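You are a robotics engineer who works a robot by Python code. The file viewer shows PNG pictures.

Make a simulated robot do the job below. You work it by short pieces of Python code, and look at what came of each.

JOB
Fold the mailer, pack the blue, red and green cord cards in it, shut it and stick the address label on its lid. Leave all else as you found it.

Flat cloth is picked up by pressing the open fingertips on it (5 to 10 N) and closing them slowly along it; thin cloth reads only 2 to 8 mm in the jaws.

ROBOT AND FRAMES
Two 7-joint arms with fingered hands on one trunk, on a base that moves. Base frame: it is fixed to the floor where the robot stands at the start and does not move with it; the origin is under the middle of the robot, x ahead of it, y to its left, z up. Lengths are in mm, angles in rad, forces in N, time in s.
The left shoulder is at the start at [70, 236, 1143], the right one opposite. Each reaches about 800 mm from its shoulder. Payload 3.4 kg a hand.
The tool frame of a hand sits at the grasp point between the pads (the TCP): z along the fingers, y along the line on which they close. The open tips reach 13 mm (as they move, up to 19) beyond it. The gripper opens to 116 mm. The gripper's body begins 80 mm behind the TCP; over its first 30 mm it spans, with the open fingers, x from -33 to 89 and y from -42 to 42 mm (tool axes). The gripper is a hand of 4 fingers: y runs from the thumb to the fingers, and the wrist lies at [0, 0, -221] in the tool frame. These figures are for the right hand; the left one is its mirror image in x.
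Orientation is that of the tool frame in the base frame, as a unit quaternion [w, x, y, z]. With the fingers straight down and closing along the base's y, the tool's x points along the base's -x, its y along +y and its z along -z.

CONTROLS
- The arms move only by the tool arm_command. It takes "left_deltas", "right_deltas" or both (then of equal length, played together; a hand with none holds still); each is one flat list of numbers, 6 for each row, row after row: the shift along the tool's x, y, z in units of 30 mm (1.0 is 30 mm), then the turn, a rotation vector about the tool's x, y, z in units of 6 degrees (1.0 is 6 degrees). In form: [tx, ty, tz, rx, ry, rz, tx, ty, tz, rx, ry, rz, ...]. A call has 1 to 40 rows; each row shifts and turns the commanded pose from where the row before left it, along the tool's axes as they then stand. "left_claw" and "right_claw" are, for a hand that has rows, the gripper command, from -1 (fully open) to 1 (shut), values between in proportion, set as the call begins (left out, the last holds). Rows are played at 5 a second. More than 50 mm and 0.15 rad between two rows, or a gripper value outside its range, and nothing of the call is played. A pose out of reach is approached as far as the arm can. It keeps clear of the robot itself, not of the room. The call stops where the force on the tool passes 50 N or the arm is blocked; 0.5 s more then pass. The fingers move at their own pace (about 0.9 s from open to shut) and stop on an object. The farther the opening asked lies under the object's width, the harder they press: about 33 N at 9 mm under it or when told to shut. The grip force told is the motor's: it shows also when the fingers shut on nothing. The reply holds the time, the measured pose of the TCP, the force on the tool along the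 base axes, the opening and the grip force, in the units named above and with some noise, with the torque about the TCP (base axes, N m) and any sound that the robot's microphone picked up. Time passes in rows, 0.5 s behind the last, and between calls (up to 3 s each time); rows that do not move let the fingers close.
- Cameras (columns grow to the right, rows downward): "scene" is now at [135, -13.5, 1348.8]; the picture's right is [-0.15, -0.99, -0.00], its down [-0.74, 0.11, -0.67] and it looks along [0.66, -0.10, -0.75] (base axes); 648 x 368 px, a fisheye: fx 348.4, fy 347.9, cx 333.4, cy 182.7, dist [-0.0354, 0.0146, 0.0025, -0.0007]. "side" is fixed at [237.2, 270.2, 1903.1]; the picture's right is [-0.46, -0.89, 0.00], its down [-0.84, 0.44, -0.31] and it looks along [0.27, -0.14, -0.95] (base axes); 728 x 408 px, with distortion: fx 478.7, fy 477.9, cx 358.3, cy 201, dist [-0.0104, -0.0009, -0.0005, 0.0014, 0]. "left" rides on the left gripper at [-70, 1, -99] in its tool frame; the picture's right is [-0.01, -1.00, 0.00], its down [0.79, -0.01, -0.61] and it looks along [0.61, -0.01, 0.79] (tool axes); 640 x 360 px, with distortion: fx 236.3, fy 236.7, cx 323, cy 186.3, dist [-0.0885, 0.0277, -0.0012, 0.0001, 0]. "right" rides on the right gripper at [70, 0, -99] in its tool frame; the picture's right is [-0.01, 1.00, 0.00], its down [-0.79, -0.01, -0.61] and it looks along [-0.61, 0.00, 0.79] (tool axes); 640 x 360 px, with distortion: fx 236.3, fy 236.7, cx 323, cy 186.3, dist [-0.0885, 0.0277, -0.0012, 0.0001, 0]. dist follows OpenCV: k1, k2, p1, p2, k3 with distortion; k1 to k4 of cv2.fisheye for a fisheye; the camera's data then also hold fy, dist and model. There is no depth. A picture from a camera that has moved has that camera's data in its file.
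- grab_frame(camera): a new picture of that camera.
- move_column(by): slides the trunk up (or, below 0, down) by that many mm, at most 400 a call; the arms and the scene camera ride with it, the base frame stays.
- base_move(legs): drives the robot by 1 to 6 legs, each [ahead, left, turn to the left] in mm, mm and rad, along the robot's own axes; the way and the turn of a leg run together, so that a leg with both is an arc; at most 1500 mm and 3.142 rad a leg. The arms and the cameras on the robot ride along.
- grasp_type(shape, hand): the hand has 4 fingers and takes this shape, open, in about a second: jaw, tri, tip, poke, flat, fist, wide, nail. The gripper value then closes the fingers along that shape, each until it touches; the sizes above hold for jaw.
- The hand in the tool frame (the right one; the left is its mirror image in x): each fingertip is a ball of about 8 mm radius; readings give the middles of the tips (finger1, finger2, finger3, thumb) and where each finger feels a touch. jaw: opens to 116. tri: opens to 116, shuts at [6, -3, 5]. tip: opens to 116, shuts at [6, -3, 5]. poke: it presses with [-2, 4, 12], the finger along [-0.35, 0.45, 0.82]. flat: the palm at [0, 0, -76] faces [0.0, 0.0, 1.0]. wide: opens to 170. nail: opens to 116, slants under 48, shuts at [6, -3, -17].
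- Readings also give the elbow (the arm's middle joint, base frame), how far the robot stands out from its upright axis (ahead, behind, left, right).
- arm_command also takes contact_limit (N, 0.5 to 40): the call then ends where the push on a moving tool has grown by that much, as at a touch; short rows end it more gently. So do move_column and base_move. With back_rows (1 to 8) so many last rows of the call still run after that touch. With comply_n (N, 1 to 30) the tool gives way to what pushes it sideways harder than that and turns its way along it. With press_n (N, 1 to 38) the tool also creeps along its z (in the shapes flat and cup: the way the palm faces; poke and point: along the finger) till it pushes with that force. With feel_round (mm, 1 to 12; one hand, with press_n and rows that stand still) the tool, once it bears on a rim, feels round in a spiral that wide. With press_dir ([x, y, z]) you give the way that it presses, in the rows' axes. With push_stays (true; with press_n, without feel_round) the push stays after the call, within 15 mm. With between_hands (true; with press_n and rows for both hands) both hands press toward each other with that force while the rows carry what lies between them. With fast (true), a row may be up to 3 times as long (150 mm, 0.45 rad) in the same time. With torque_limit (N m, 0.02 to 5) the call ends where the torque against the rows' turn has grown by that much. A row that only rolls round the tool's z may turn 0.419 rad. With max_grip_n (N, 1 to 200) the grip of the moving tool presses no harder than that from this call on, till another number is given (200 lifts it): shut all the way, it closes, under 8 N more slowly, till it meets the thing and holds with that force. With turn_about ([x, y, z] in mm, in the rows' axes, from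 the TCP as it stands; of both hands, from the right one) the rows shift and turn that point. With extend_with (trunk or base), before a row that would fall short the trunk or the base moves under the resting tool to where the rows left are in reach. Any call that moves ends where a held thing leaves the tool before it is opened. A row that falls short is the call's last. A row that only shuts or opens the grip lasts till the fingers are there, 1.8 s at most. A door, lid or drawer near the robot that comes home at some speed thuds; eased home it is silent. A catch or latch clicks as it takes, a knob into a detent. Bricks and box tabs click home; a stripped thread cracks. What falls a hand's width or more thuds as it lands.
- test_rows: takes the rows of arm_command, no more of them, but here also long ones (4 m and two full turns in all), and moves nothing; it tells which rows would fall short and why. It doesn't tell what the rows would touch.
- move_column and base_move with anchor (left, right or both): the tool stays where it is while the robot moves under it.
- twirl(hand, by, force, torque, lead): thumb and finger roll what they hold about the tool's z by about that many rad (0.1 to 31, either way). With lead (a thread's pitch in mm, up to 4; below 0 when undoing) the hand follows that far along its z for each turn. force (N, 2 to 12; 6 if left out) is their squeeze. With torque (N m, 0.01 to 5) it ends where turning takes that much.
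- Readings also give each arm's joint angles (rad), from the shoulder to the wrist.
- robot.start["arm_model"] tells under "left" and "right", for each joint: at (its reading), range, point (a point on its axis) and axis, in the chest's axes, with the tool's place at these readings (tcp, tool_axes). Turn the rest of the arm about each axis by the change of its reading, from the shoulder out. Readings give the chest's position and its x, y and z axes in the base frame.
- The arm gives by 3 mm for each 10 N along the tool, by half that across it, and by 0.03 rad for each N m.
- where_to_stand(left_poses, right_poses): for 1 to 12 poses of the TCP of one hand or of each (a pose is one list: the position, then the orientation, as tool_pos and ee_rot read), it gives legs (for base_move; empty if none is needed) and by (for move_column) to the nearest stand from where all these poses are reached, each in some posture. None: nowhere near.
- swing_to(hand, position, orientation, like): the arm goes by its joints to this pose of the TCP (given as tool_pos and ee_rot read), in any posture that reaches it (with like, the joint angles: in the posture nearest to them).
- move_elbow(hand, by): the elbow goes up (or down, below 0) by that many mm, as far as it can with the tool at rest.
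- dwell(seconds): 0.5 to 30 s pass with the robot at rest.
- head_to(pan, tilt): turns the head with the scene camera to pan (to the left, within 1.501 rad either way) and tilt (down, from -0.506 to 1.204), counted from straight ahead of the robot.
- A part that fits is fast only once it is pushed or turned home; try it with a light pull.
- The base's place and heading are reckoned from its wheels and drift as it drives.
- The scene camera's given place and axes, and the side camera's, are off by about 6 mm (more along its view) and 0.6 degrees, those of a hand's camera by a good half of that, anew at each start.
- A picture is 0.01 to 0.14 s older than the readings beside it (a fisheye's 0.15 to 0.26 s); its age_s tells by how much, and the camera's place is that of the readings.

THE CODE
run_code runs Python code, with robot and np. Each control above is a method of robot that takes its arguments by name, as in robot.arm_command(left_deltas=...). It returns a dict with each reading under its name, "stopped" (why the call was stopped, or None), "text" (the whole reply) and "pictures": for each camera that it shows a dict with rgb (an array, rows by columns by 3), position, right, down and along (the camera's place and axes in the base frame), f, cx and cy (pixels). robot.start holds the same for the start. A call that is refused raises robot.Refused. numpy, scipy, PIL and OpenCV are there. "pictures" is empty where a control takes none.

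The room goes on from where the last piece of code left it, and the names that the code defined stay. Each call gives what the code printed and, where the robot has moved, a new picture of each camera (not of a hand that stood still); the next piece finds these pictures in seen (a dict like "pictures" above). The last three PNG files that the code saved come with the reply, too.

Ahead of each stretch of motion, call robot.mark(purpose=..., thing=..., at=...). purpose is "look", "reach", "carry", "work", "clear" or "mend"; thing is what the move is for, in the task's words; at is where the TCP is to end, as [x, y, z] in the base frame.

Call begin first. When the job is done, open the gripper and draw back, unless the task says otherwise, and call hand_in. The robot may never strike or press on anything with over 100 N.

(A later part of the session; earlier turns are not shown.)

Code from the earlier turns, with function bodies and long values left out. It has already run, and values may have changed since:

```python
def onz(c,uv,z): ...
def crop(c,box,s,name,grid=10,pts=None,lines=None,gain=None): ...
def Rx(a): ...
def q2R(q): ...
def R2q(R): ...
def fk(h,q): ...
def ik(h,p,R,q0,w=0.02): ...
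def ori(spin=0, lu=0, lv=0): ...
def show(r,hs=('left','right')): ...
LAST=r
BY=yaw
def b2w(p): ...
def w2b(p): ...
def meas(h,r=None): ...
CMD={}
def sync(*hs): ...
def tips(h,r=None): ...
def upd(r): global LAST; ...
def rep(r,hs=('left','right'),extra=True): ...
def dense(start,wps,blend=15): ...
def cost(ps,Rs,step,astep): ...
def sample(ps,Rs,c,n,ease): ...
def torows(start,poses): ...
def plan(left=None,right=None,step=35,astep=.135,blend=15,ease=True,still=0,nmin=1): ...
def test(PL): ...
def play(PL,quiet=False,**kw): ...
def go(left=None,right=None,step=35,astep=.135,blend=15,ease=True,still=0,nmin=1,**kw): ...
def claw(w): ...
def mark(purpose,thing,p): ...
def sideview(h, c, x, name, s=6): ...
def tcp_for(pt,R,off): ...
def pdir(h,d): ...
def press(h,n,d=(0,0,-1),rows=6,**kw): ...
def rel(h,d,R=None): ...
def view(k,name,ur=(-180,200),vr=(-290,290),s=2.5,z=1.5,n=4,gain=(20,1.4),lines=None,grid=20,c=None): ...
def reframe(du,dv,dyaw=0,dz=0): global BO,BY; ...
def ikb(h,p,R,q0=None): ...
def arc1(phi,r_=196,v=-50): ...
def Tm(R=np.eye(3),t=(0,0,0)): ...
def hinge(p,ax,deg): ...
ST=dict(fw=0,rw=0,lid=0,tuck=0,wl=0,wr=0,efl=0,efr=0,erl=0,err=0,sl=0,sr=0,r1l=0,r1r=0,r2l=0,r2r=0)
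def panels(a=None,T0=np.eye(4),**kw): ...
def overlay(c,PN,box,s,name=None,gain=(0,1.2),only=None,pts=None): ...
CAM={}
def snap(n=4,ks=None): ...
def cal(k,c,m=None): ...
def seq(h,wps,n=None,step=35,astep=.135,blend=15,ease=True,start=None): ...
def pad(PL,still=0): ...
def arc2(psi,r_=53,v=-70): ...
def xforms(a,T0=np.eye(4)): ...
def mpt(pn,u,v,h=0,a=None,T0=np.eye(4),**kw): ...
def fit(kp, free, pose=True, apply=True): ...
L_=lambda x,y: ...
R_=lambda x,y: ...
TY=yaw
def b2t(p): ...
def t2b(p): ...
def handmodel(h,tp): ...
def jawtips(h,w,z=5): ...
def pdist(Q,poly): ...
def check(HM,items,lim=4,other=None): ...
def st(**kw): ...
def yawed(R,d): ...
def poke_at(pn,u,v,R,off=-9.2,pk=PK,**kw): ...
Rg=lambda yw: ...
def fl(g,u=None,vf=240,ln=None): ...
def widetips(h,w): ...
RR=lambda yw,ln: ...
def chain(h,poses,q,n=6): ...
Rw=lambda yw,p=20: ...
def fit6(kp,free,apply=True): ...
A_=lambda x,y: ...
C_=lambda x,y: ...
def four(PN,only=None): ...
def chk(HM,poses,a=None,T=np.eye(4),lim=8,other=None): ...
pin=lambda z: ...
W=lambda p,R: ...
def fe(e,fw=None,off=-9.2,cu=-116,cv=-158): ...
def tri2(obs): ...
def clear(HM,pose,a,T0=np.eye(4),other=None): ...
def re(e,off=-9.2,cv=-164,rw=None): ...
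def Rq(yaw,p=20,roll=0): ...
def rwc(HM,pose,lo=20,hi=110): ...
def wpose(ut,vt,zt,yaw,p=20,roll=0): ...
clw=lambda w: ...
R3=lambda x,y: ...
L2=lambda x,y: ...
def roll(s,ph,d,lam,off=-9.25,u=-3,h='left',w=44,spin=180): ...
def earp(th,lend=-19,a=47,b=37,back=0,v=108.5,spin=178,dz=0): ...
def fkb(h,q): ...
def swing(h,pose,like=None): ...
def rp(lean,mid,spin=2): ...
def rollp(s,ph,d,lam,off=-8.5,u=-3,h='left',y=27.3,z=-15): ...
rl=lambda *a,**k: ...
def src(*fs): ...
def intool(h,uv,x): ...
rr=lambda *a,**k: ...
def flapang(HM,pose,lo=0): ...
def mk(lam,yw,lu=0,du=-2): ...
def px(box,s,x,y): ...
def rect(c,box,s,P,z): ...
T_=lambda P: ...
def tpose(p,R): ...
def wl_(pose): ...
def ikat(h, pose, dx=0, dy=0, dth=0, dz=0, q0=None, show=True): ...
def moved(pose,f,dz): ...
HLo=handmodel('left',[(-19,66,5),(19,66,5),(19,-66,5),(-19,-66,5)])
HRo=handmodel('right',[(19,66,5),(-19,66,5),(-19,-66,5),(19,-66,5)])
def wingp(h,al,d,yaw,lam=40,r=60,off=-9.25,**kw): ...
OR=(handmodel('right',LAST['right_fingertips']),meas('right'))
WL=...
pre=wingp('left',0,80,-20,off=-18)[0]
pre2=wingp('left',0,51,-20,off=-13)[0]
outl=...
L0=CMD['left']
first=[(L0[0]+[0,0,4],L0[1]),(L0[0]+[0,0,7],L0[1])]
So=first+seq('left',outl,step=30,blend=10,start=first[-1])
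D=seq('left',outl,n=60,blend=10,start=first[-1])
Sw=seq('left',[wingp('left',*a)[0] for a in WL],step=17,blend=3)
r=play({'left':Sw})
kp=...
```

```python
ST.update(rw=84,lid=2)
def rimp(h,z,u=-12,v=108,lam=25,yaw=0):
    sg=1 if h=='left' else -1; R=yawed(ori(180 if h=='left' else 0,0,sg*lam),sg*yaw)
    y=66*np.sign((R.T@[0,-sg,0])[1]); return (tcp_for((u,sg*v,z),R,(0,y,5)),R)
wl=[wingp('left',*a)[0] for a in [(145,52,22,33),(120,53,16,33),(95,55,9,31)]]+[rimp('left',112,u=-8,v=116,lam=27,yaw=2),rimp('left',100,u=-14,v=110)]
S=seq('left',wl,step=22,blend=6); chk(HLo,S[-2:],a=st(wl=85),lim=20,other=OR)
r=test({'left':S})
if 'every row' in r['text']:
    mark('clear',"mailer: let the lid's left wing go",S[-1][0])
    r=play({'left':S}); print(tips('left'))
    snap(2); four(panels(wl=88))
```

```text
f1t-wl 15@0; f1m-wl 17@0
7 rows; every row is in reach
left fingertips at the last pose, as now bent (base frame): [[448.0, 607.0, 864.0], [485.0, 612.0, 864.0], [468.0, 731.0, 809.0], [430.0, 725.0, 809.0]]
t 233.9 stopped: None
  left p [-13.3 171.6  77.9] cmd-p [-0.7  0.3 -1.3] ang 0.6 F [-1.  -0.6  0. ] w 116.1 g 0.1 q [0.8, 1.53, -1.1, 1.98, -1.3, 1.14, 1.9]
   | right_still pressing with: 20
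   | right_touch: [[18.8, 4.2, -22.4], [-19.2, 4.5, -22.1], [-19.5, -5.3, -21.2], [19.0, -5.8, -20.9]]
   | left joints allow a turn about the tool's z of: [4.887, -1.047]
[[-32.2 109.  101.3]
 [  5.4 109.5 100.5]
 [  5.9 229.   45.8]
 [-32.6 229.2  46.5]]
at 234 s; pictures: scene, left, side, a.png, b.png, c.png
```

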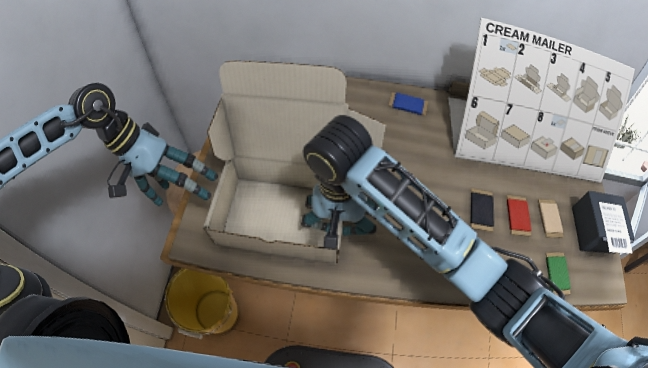

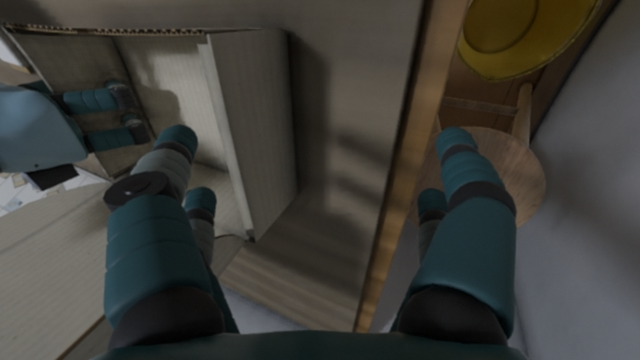

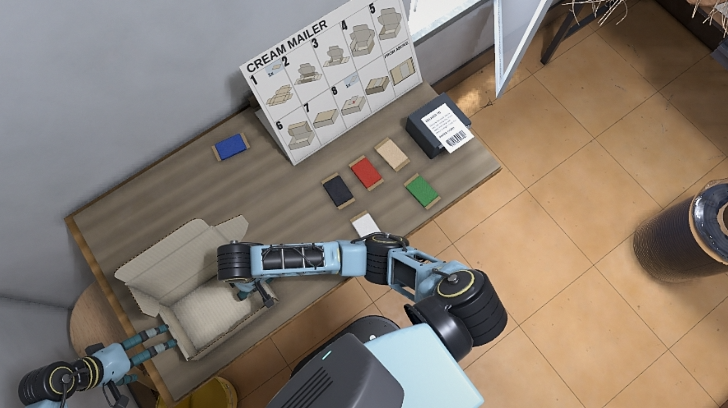

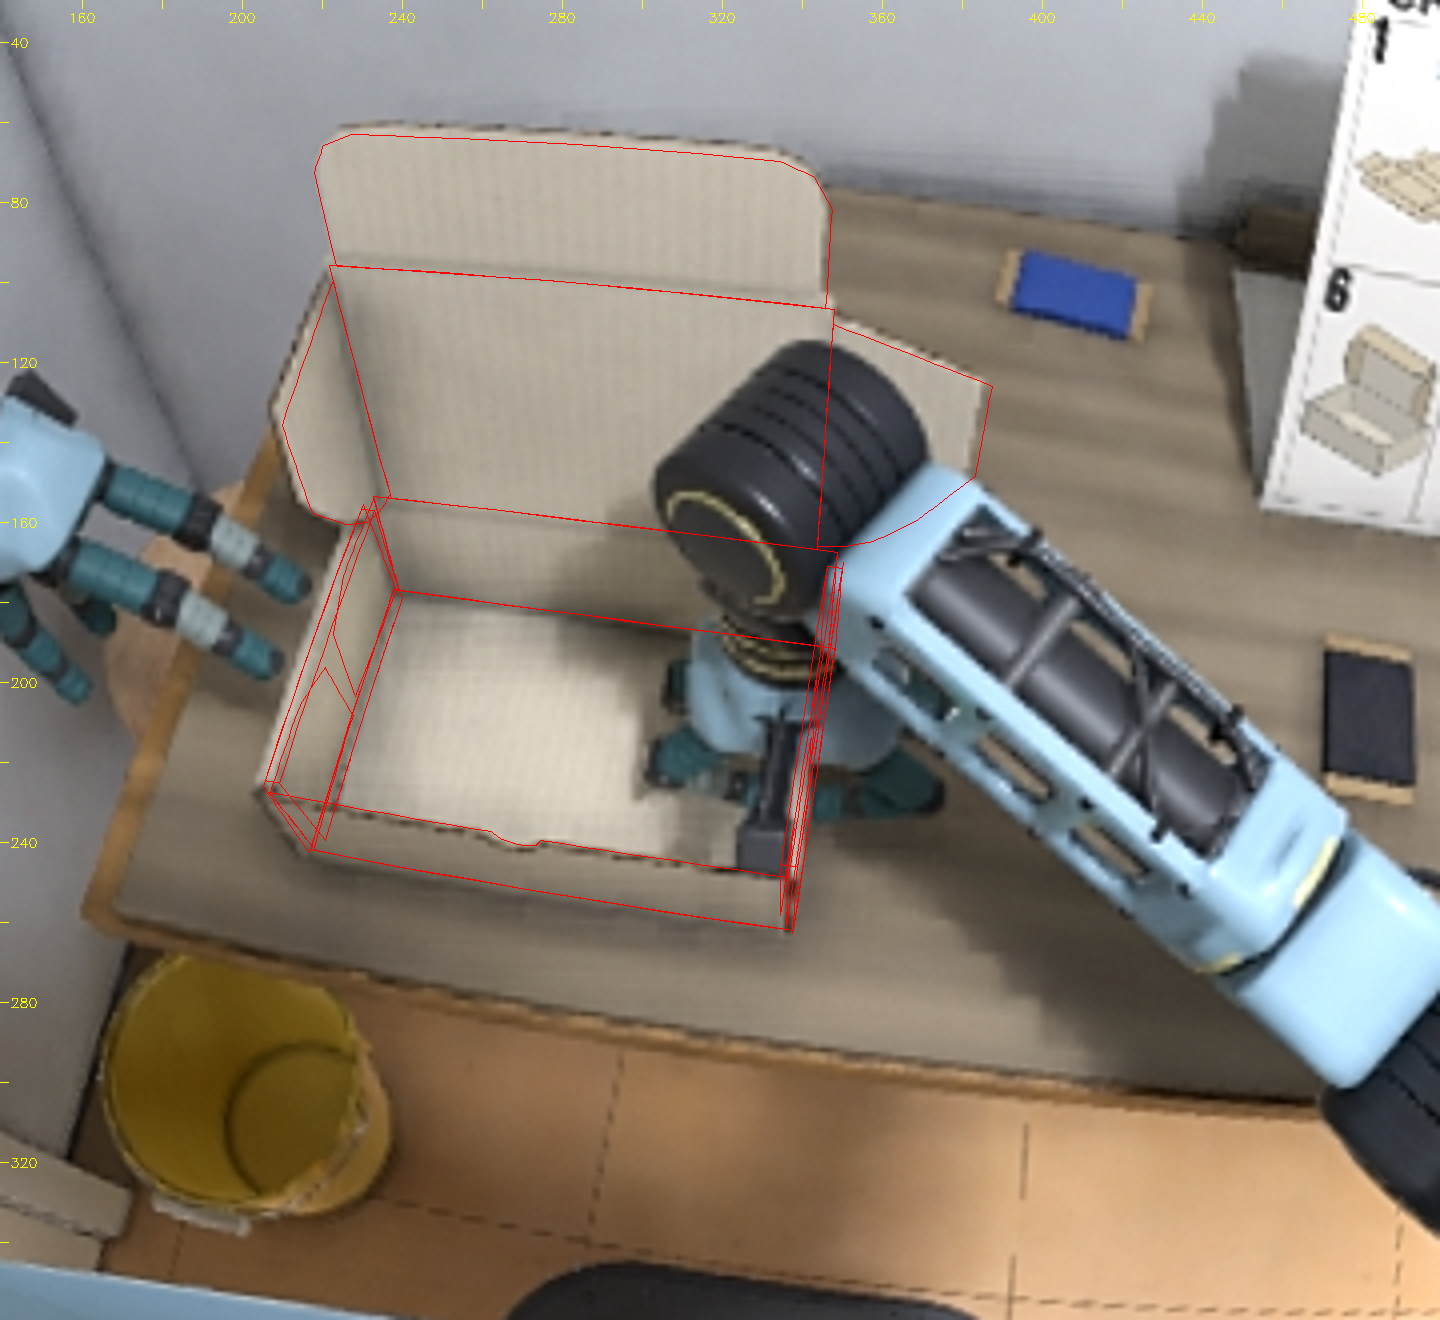

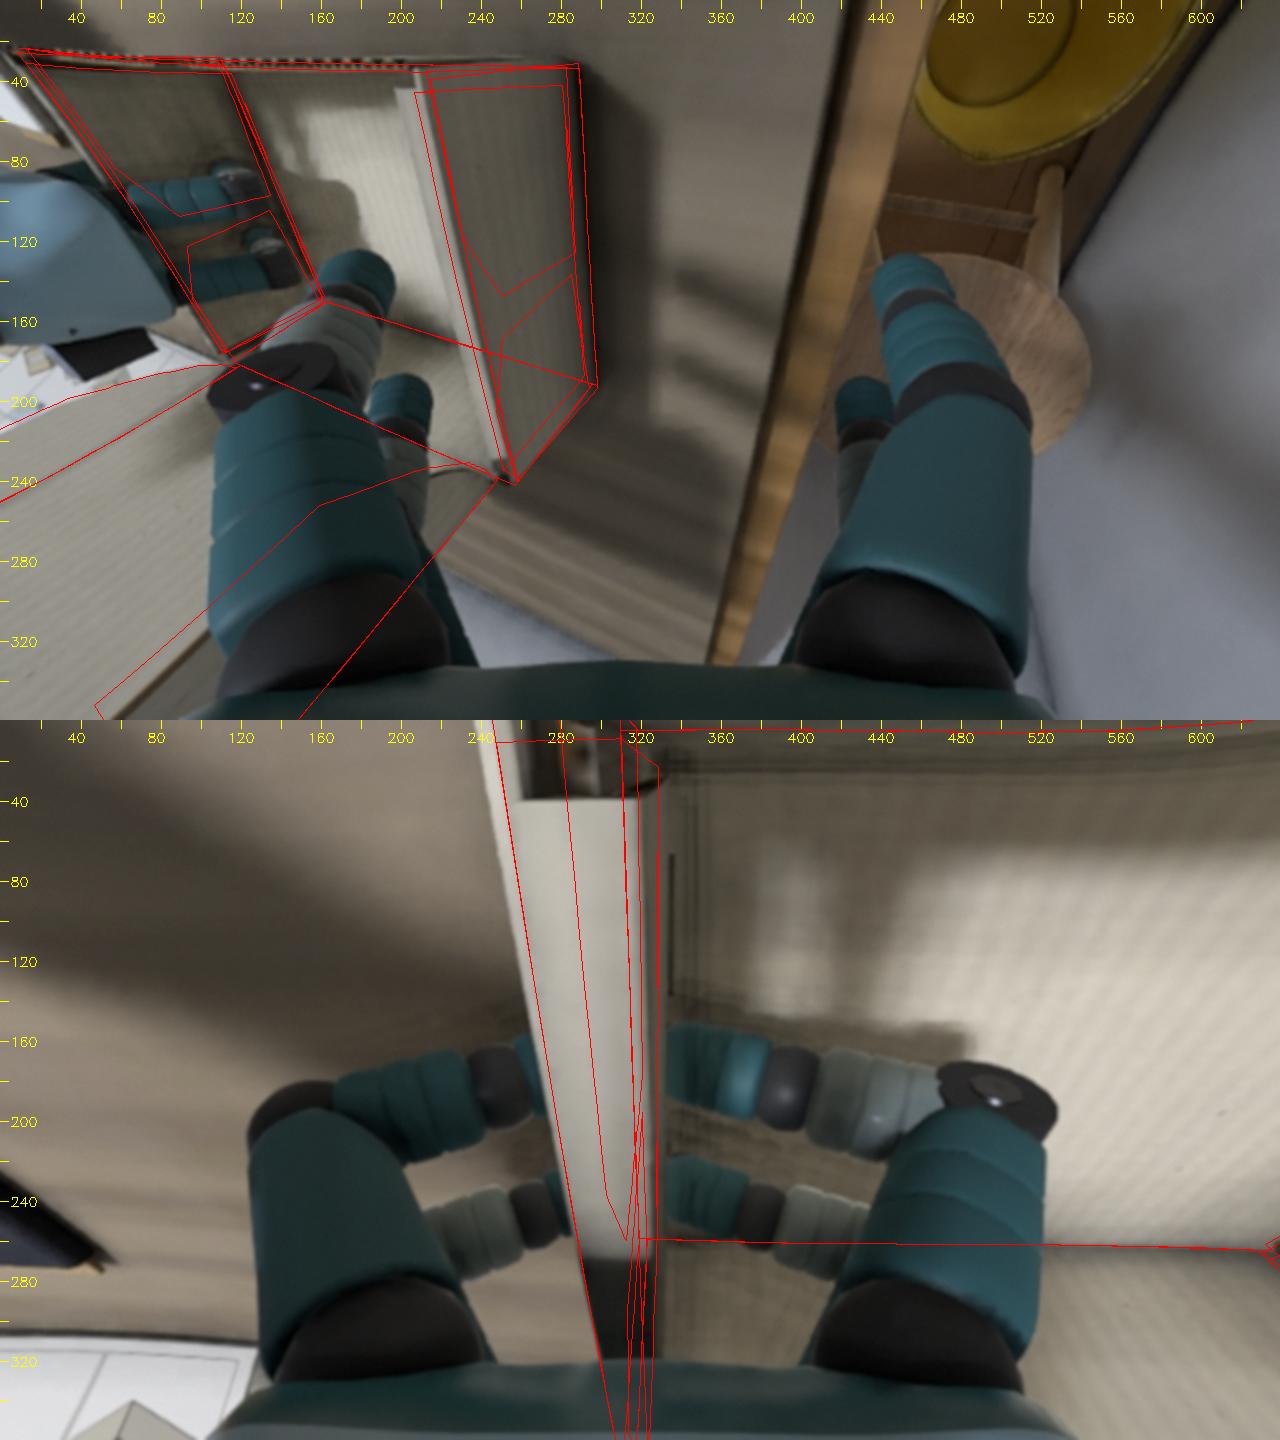

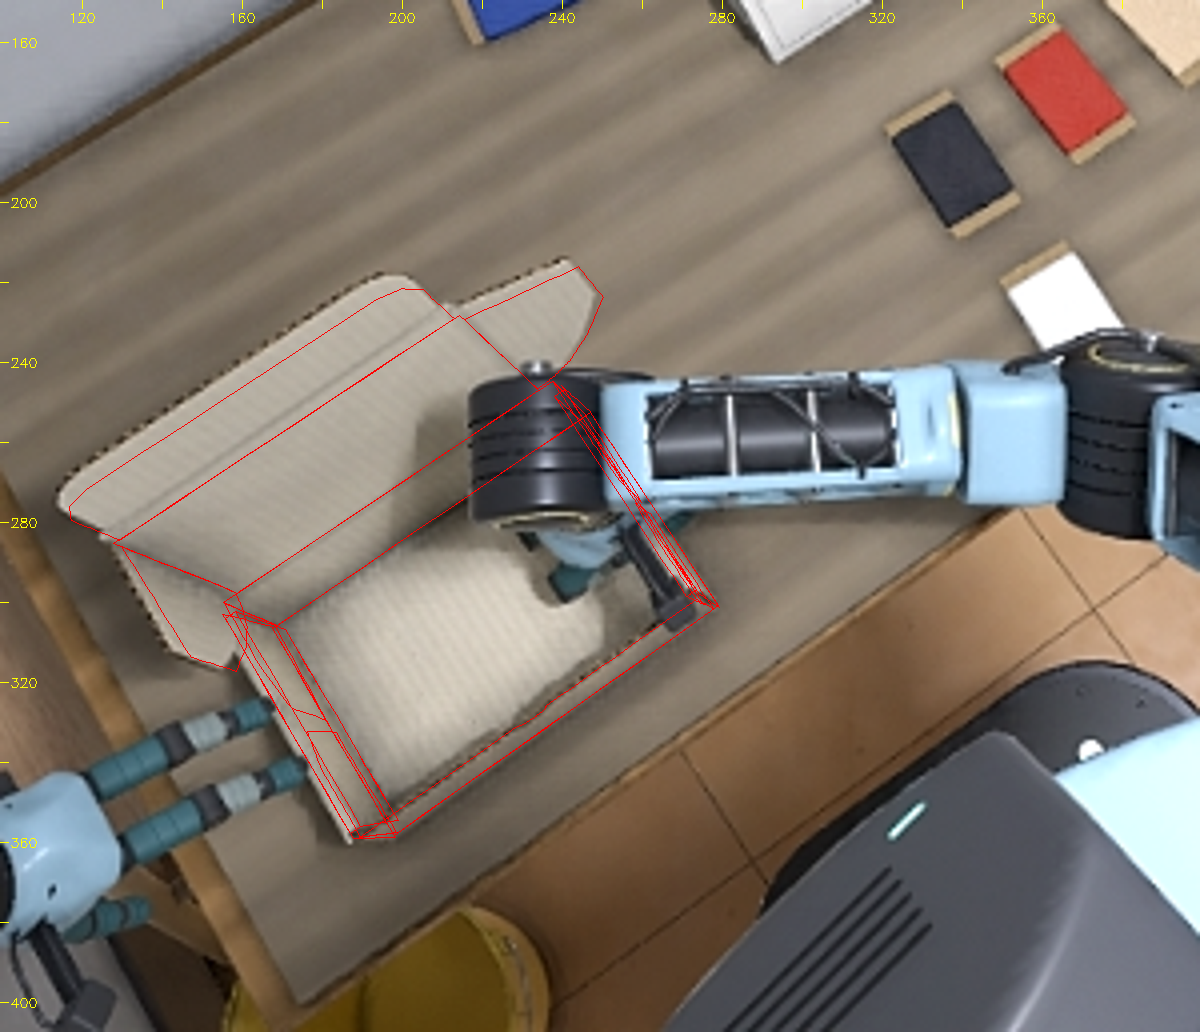

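```python
kp=[A_(273,407)+('wl',252,160),A_(990,384)+('wr',252,-160),A_(832,297)+('lid',279.5,-98.5),A_(262,791)+('fw',-140.5,107.5),
C_(170,653)+('wl',252,160),C_(234,672)+('wl',201,160),C_(569,259)+('wr',252,-160),C_(99,537)+('lid',279.5,98.5),C_(452,305)+('lid',279.5,-98.5),L_(497,474)+('rw',140.5,107.5)]
ST.update(wl=86); x=fit(kp,['wl','lid','rw','wr'],apply=False)
ST.update(wl=85,lid=1.5,rw=83.5,wr=3)
print(b2t((0,0,0)),np.degrees(BY-TY))
def TP(u,v,z,spin=0,lu=0,lv=0): return tpose((u,v,z),ori(spin,lu,lv))
HR64=handmodel('right',jawtips('right',64,7))
def wallclear(HM,poses):
    C,r_,nm=HM; return min((378-b2t(C@R.T+p)[:,0]-r_).min() for p,R in poses)
mv=(35,0,.38,0)
wp=[TP(-42,-48,40),TP(-44,-52,92),TP(-40,-125,102,-4),TP(5,-195,95,-15),TP(130,-200,80,-55),TP(250,-172,62,-92),TP(286,-163,45,-99,-2),TP(291,-163,7,-99,-2)]
D=seq('right',wp,n=60,blend=15); chk(HR64,D[3:],lim=30); print(wallclear(HR64,D)); chk(HRo,D[14:22],lim=30)
q=None
for p in wp: q=ikat('right',p,*mv,q0=q)
ikat('left',CMD['left'],*mv)
for p in [TP(-42,45,100),TP(-42,45,10)]: ikat('right',p,*mv)
```

```text
pose [-0.5  1.1 -0. ] {'wl': 85.9, 'lid': -11.0, 'rw': 90.6, 'wr': 0.5} res [0.4 0.8 0.4 0.7 1.  1.5 0.8 1.4 0.3 5. ]
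[-41.2  60.    0. ] -1.5902773407317584e-15
  f2t-table -8@56; f3t-table -8@56; f1t-table -7@56; f0t-table -7@56; f2m-table 6@56; f3m-table 7@56; f1m-table 9@56; f1t-r1r 9@7; f1t-r2r 9@7; f0t-r1r 10@7; f0t-r2r 10@7; f0m-table 10@56; f1t-sr 11@7; f0t-sr 11@7; f1t-err 15@7; f0t-efr 16@7; f1p-wr 21@15; f0t-base 21@0; f1t-base 21@0; f1m-wr 22@15; pod-wr 24@0; f1m-r1r 26@7; f1m-r2r 26@7; pod-lid 26@0; f0m-r1r 26@7; f0m-r2r 26@7; f1m-sr 27@7; f0m-sr 27@8; f3t-sr 29@0; f2t-sr 29@0; cam-wr 29@30
24.26245752071759
  f1m-wr 17@4; f0t-r1r 18@0; f0t-sr 18@0; f1t-sr 19@0; f1t-r1r 19@0; f1p-wr 19@4; f1t-wr 20@4; f0t-r2r 20@0; f1t-err 21@0; f1t-r2r 22@0; f0t-efr 28@0
right (35, 0, 0.38, 0) [1.31, 0.73, -1.72, 2.14, 1.23, -1.41, 0.26] err 0.0 0.0 elbow [   8. -343.  321.] mg 0.37
right (35, 0, 0.38, 0) [1.53, 0.76, -1.77, 2.22, 1.41, -1.41, 0.29] err 0.0 0.0 elbow [  13. -346.  368.] mg 0.29
right (35, 0, 0.38, 0) [1.51, 1.08, -1.74, 2.41, 1.39, -1.44, 0.22] err 0.1 0.0 elbow [ -24. -426.  368.] mg 0.11
right (35, 0, 0.38, 0) [1.37, 1.36, -1.61, 2.36, 1.37, -1.43, 0.07] err 0.0 0.0 elbow [ -78. -484.  364.] mg 0.15
right (35, 0, 0.38, 0) [1.41, 1.17, -1.62, 1.84, 1.46, -1.39, 0.45] err 0.0 0.0 elbow [ -40. -446.  359.] mg 0.62
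right (35, 0, 0.38, 0) [1.4, 0.77, -1.62, 1.12, 1.54, -1.37, 0.77] err 0.0 0.0 elbow [  10. -350.  345.] mg 0.64
right (35, 0, 0.38, 0) [1.35, 0.6, -1.56, 0.83, 1.5, -1.34, 0.76] err 0.0 0.0 elbow [  17. -307.  330.] mg 0.67
right (35, 0, 0.38, 0) [1.26, 0.51, -1.48, 0.64, 1.44, -1.29, 0.68] err 0.0 0.0 elbow [  14. -282.  307.] mg 0.61
left (35, 0, 0.38, 0) [1.26, 0.96, -1.49, 1.76, -1.37, 1.26, 1.91] err 0.0 0.0 elbow [-339.  425.  326.] mg 0.74
right (35, 0, 0.38, 0) [1.56, 0.39, -1.75, 1.9, 1.51, -1.4, 0.32] err 0.0 0.0 elbow [  23. -248.  375.] mg 0.61
right (35, 0, 0.38, 0) [1.26, 0.38, -1.72, 1.79, 1.23, -1.39, 0.27] err 0.0 0.0 elbow [  10. -248.  297.] mg 0.62
at 234 s; pictures: none, as the robot has not moved
```

```python
ST.update(wl=86,lid=-3,rw=86.5,wr=1); reframe(-0.3,0.8,0)
CMD['right']=(meas('right')[0]+[0,0,-5],meas('right')[1]); R0=CMD['right']
first=[(R0[0]+[0,0,4.5],R0[1]),(R0[0]+[0,0,6],R0[1])]
wp=[TP(-42,-48,40),TP(-46,-52,92),TP(-46,-125,106,-4)]
S=first+seq('right',wp,start=first[-1],blend=14,step=34)
HN30=handmodel('right',[(19,22,-18),(-19,22,-18),(-19,-22,-18),(19,-22,-18)]); chk(HN30,S[2:],lim=12)
r=test({'right':S})
if 'every row' in r['text']:
    mark('clear','mailer: let go of its right wall',S[-1][0])
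    r=play({'right':S},right_claw=claw(40))
    mark('reach','blue cord card',TP(291,-163,20)[0])
    r=upd(robot.grasp_type(shape='jaw',hand='right'))
    pL,pR=meas('left'),meas('right')
    r=upd(robot.base_move(legs=[[35,0,0.38]],anchor='both')); rep(r); print(r['robot x, y, heading'],r['chest position'])
    snap(2); four(panels())
```

```text
f1t-r2r 8@1; f0t-r2r 8@1; f3t-sr 10@0; f2t-sr 10@0; f1t-err 11@1; f0t-efr 11@1; f1t-r1r 12@2; f0t-r1r 12@2
9 rows; every row is in reach
right fingertips at the last pose, as now bent (base frame): [[498.0, 324.0, 890.0], [536.0, 328.0, 889.0], [537.0, 309.0, 888.0], [499.0, 306.0, 888.0]]
t 236.9 stopped: None
  right p [  -5.4 -186.5  103.7] cmd-p [0.9 0.7 2.3] ang 0.3 F [-0.6  0.3  0.7] w 39.7 g 0.1 q [0.87, 0.37, -1.04, 1.94, 1.01, -1.97, -0.22]
   | right joints allow a turn about the tool's z of: [3.142, -2.793]
t 241.4 stopped: None
  left p [-15.7 170.5  76.9] cmd-p [ 2.   0.6 -0.3] ang 0.9 F [ 0.4  0.  -1.1] w 116.1 g 0.1 q [0.97, 0.91, -1.13, 1.78, -1.53, 1.44, 1.96]
  right p [  -6.1 -185.9  103. ] cmd-p [1.6 0.1 3. ] ang 0.5 F [-0.7  0.3  0. ] w 115.9 g 0.1 q [0.55, 0.92, -0.77, 2.45, 1.12, -1.91, 0.08]
[156.3, 320.2, 0.517] [160.7, 320.9, 1141.8]
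at 241 s; pictures: scene, right, side, a.png, b.png, c.png
```

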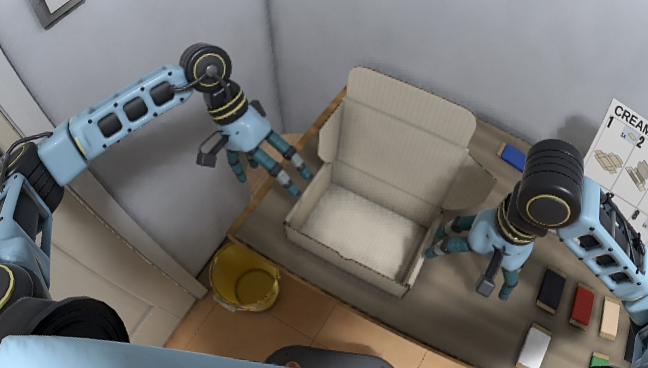

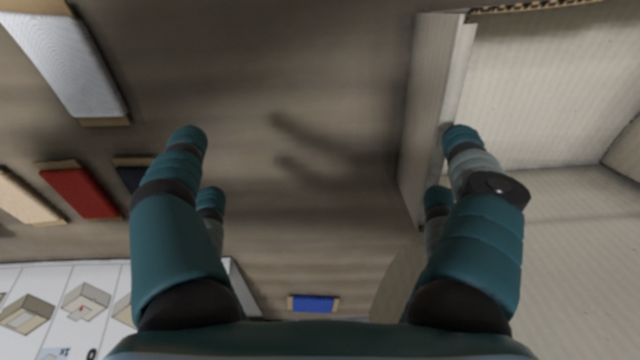

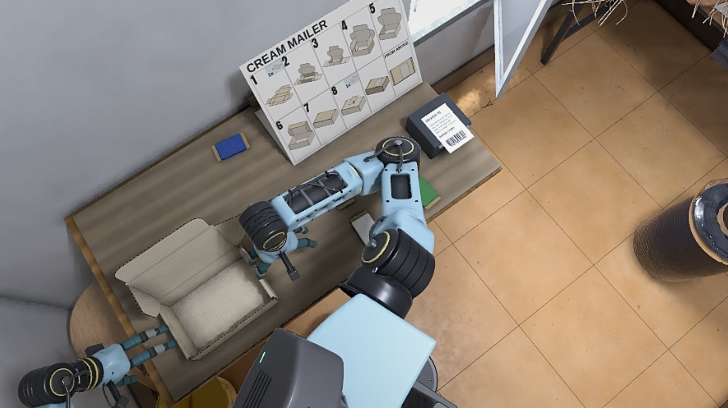

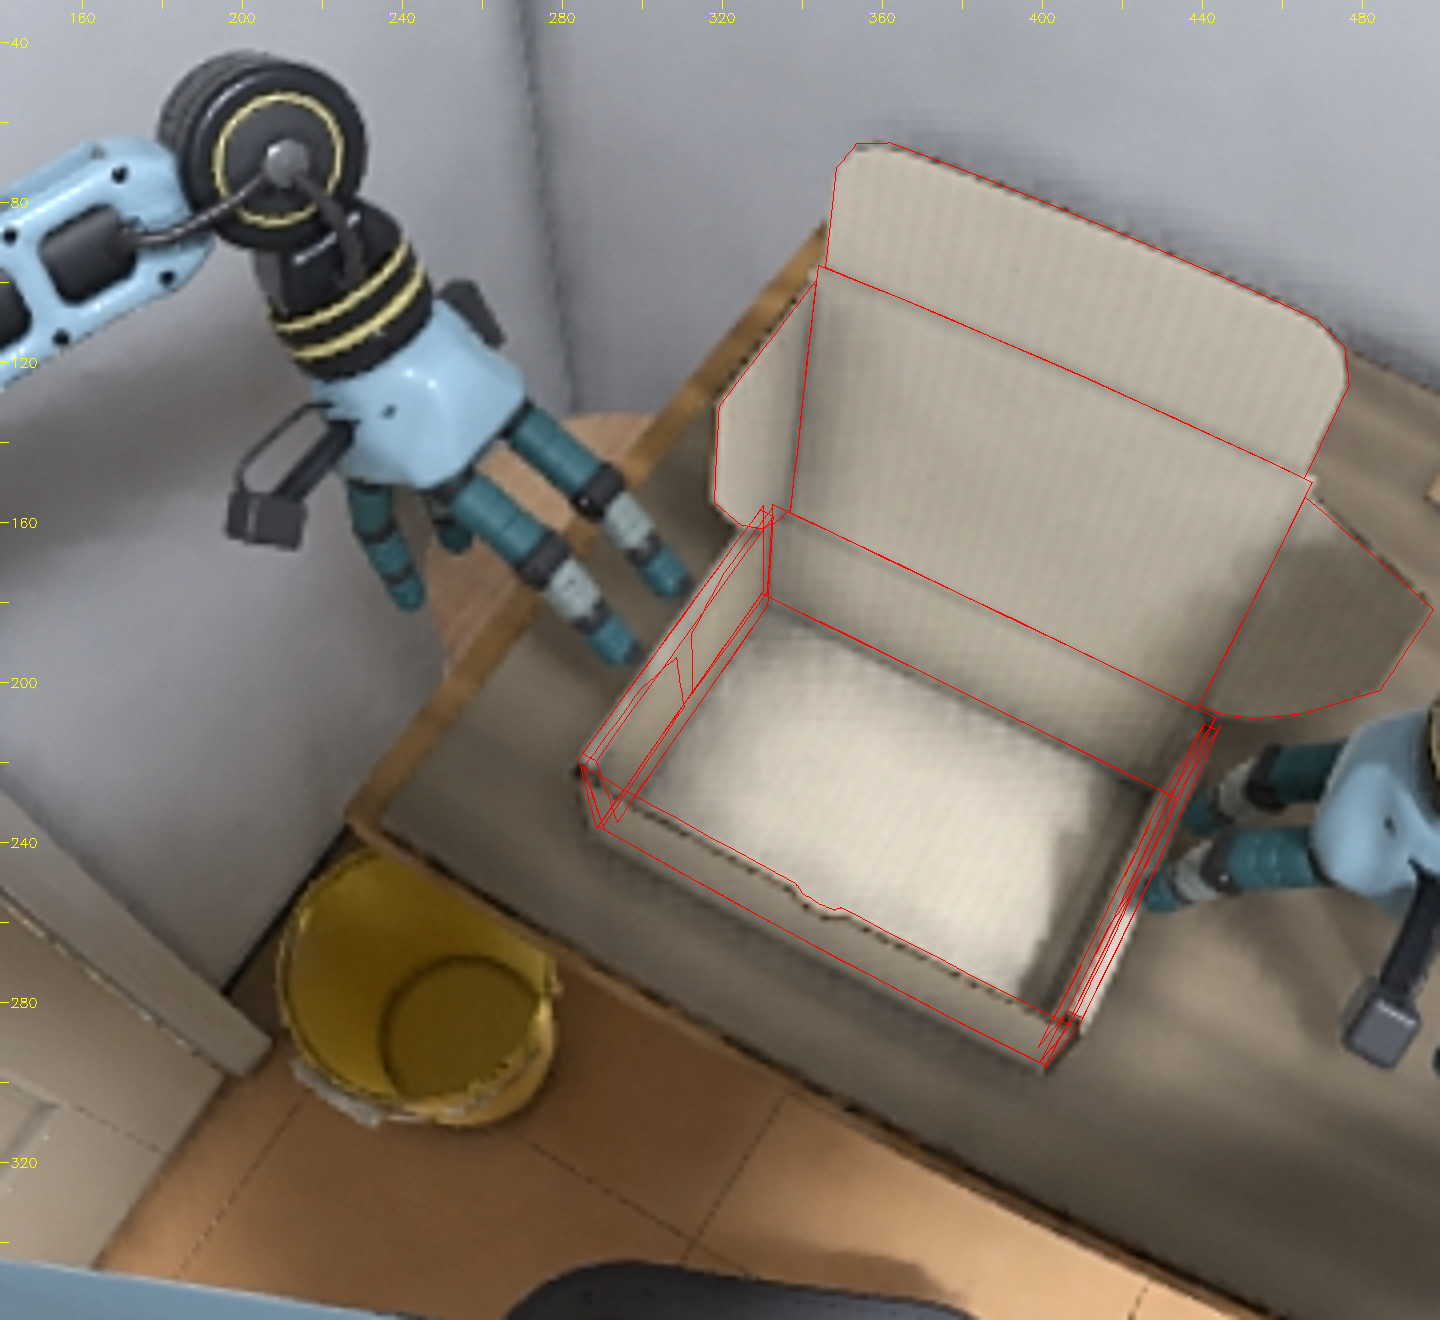

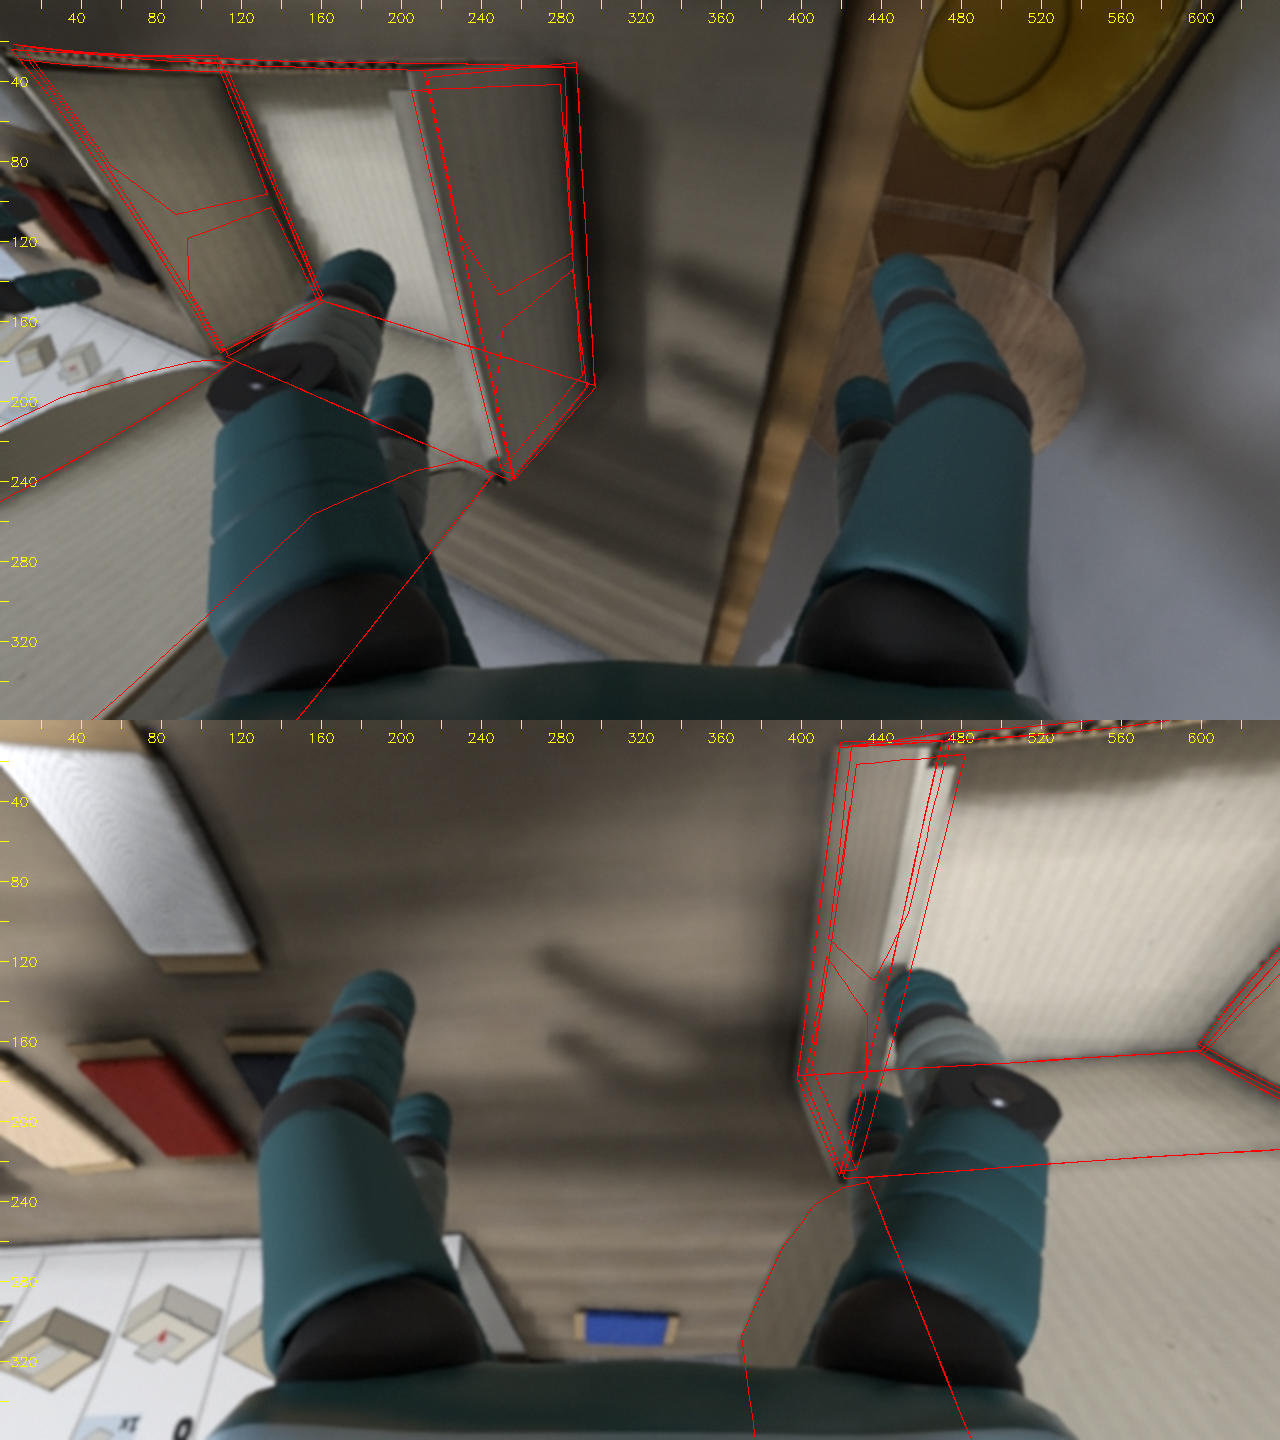

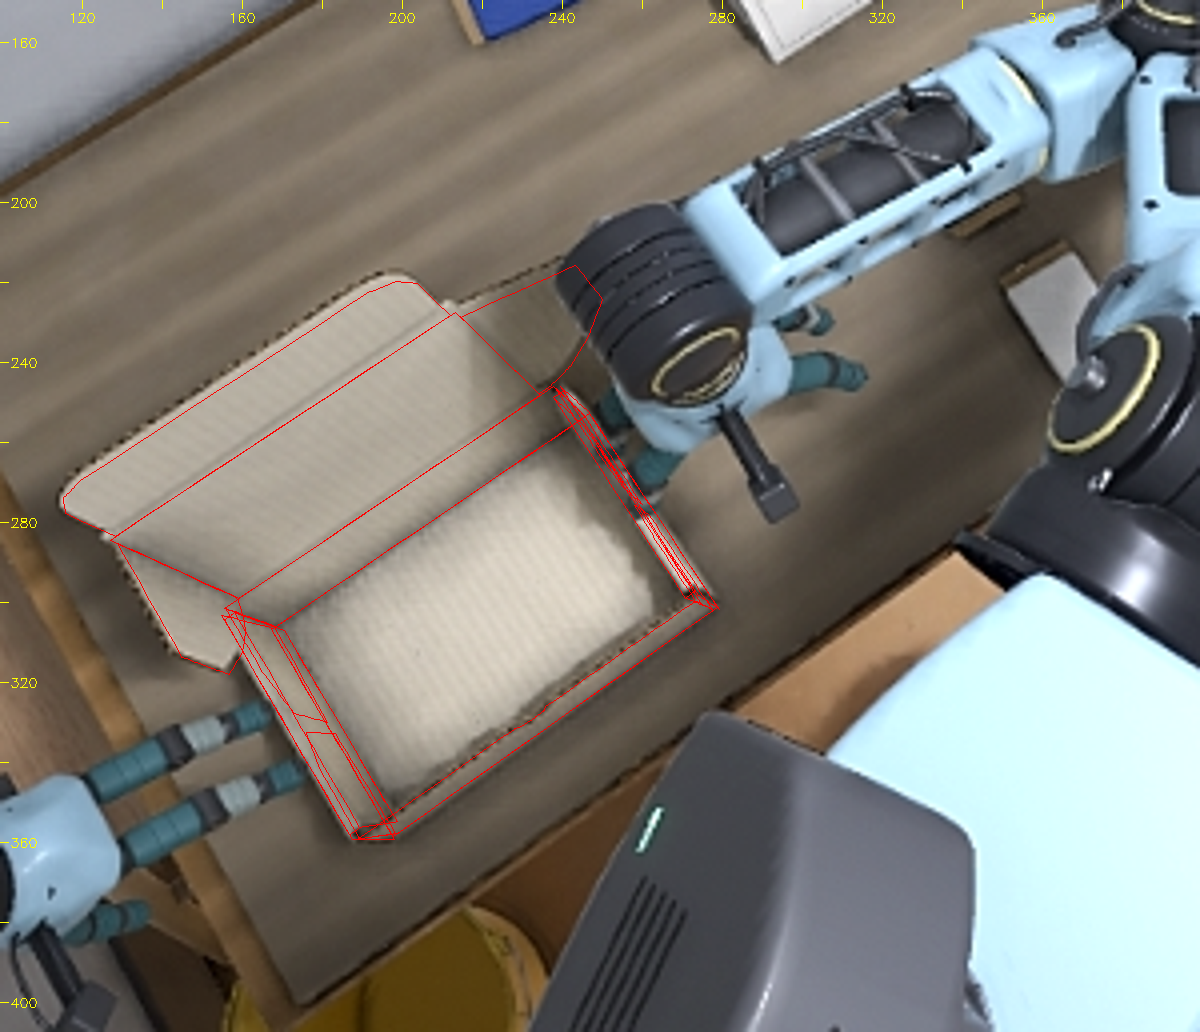

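```python
sync('left','right')
c=CAM['right']; print([T_(onz(c,R_(*p)[1],764+5))[0] for p in [(574,1311),(678,1314),(678,1343),(576,1341)]])
wp=[TP(15,-192,92,-15),TP(130,-198,78,-55),TP(245,-172,64,-92),TP(287,-162,54,-99,-1.5)]
S=seq('right',wp,blend=22,step=42,astep=.14); HR68=handmodel('right',jawtips('right',68,11)); chk(HR68,S,lim=30); print(wallclear(HR68,S))
r=test({'right':S})
if 'every row' in r['text']:
    r=play({'right':S},right_claw=claw(68)); print(np.array(LAST['right_fingertips']),b2t(tips('right')))
    snap(2,['right']); crop(CAM['right'],(160,40,480,300),4,'a.png',gain=(0,1.3))
```

```text
[array([ 254.6, -205.9,    5. ]), array([ 266.2, -119.8,    5. ]), array([ 320.5, -121.4,    5. ]), array([ 309.4, -213.7,    5. ])]
  f1p-wr 22@1; f1m-wr 23@1; cam-wr 29@6
34.03542191971161
14 rows; every row is in reach
right fingertips at the last pose, as now bent (base frame): [[918.0, 350.0, 816.0], [918.0, 312.0, 815.0], [786.0, 313.0, 813.0], [786.0, 351.0, 812.0]]
t 245.7 stopped: None
  right p [ 328.8 -222.5   54.8] cmd-p [-0.3 -0.3 -0.8] ang 0.2 F [ 0.2 -0.  -0.8] w 67.4 g 0.0 q [1.03, 0.5, -0.71, 0.87, 0.84, -1.63, 0.66]
   | right joints allow a turn about the tool's z of: [2.443, -3.665]
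[[ 18.2  40.9   5.2]
 [-18.8  41.9   4.9]
 [-18.8 -40.7   5.2]
 [ 19.3 -41.7   4.8]] [[ 330.7 -150.2   50.8]
 [ 325.8 -186.9   51. ]
 [ 244.3 -173.8   48.4]
 [ 249.3 -136.    48.9]]
at 246 s; pictures: scene, right, side, a.png
```

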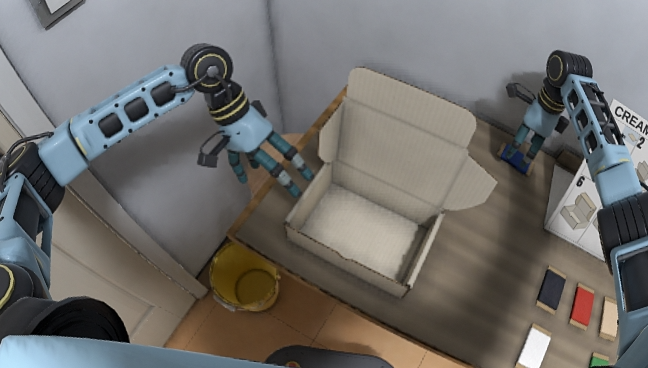

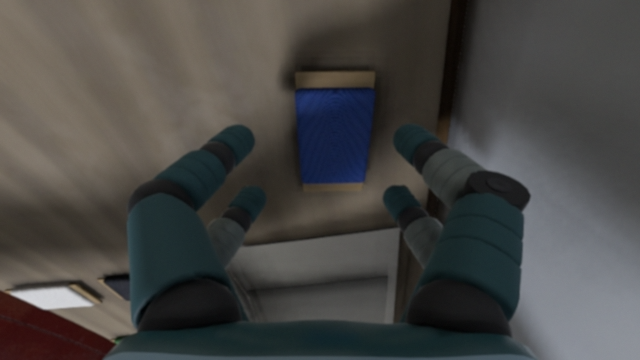

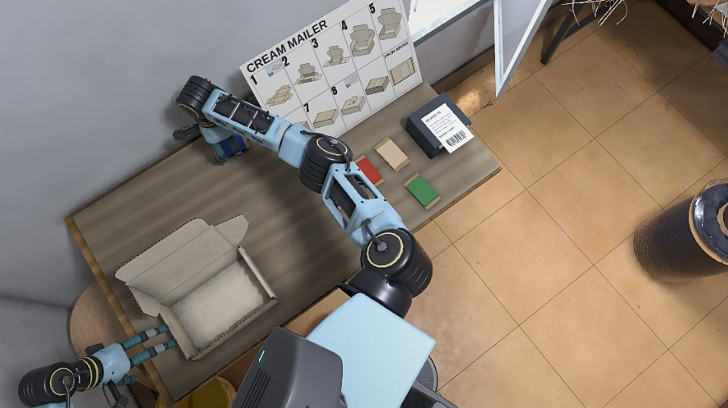

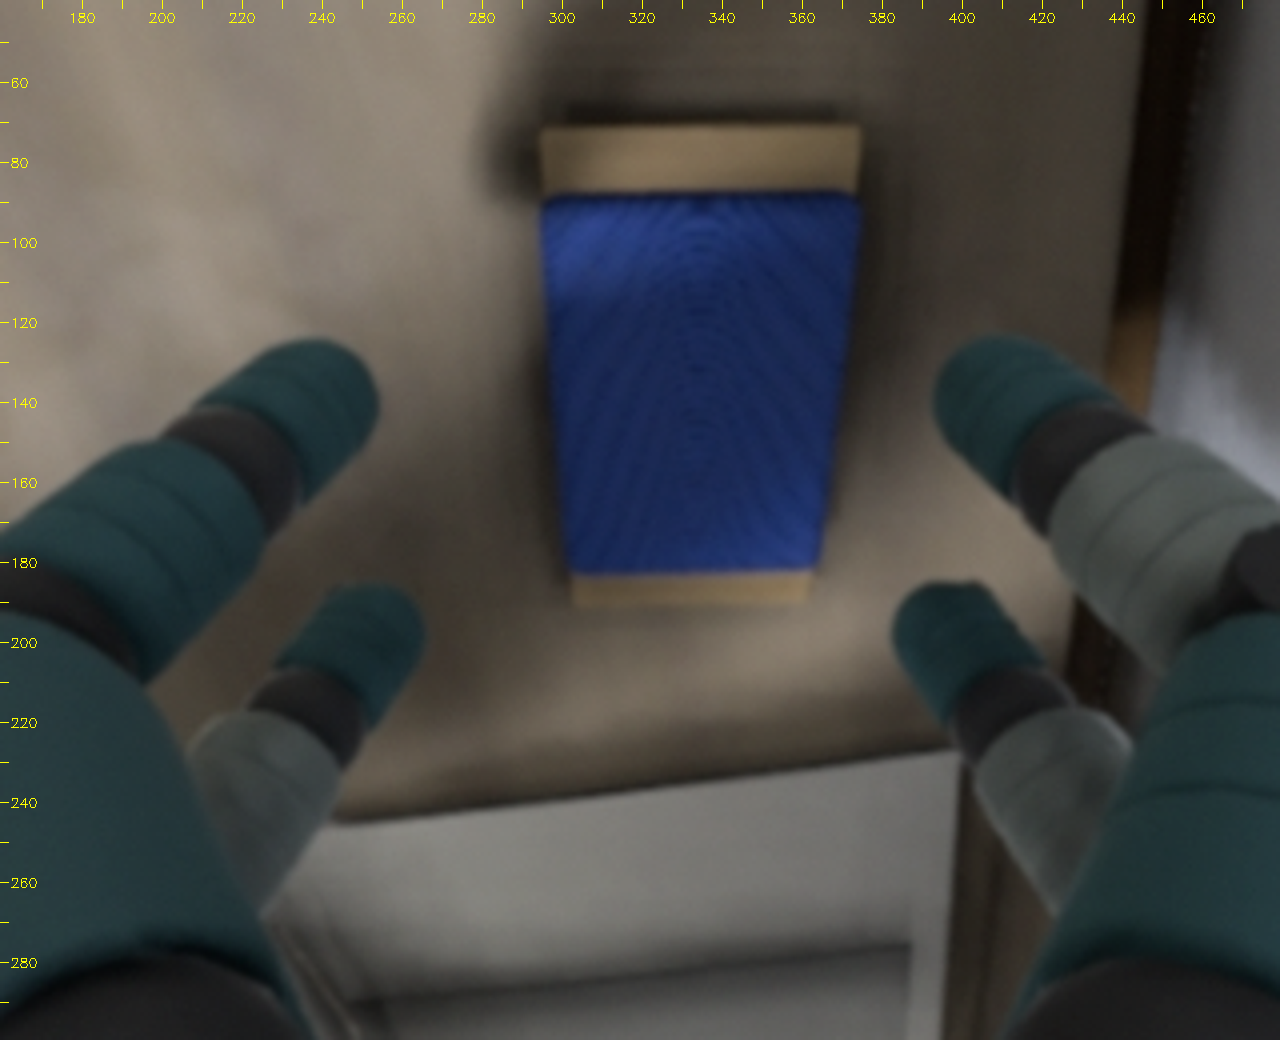

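```python
c=CAM['right']
for z in (2,5,8): print(z,rect(c,(160,40),4,[(541,127),(573,606),(810,602),(861,124)],z))
cen,L_len,W_len,ang=rect(c,(160,40),4,[(541,127),(573,606),(810,602),(861,124)],5.3)
sp=ang
g=TP(cen[0],cen[1],17,sp,0); print(cen,sp,wallclear(HR68,[g]))
S=seq('right',[(g[0]+[0,0,16],g[1]),g],n=5,blend=5); S2=seq('right',[(g[0]+[0,0,-7],g[1])],n=3,start=g,ease=False)
r=test({'right':S+S2})
if 'every row' in r['text']:
    r=play({'right':S},right_claw=claw(62))
    r=play({'right':S2},contact_limit=2.5); print(b2t(tips('right')))
    snap(2,['right']); crop(CAM['right'],(160,40,480,300),4,'a.png',gain=(0,1.3))
```

```text
2 (array([ 295.3, -167.2]), np.float64(92.02810388678371), np.float64(48.8991795344363), np.float64(-99.10424974041858))
5 (array([ 295.3, -165.7]), np.float64(90.22839389909389), np.float64(47.94290272245043), np.float64(-99.10424974041871))
8 (array([ 295.3, -164.2]), np.float64(88.42868391140401), np.float64(46.986625910464426), np.float64(-99.10424974041857))
[ 295.3 -165.6] -99.10424974041861 24.709066845596908
8 rows; every row is in reach
right fingertips at the last pose, as now bent (base frame): [[902.0, 348.0, 770.0], [902.0, 310.0, 770.0], [819.0, 311.0, 770.0], [819.0, 349.0, 770.0]]
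t 247.3 stopped: None
  right p [ 335.5 -224.3   17.6] cmd-p [ 1.3 -2.1 -0.6] ang 0.3 F [-0.4 -0.1  0.3] w 61.3 g 0.1 q [1.08, 0.41, -0.73, 0.62, 0.81, -1.52, 0.56]
   | right joints allow a turn about the tool's z of: [2.443, -3.491]
t 248.8 stopped: stopped in row 3 (right hand): the force on the tool changed by as much as was asked; the commanded pose now lies on the row's line, as far along as the tool got
  right p [ 336.8 -224.5   10.8] cmd-p [ 0.  -1.8 -0.8] ang 0.3 F [0.2 0.2 0.1] w 61.3 g 0.0 q [1.08, 0.39, -0.73, 0.58, 0.81, -1.49, 0.55]
   | right joints allow a turn about the tool's z of: [2.443, -3.491]
   | stopped in row 3 (right hand): the force on the tool changed by as much as was asked; the commanded pose now lies on the row's line, as far along as the tool got
[[ 335.7 -151.5    5.9]
 [ 331.2 -188.7    6.1]
 [ 253.9 -177.     6.3]
 [ 259.7 -139.     6.5]]
at 249 s; pictures: scene, right, side, a.png
```

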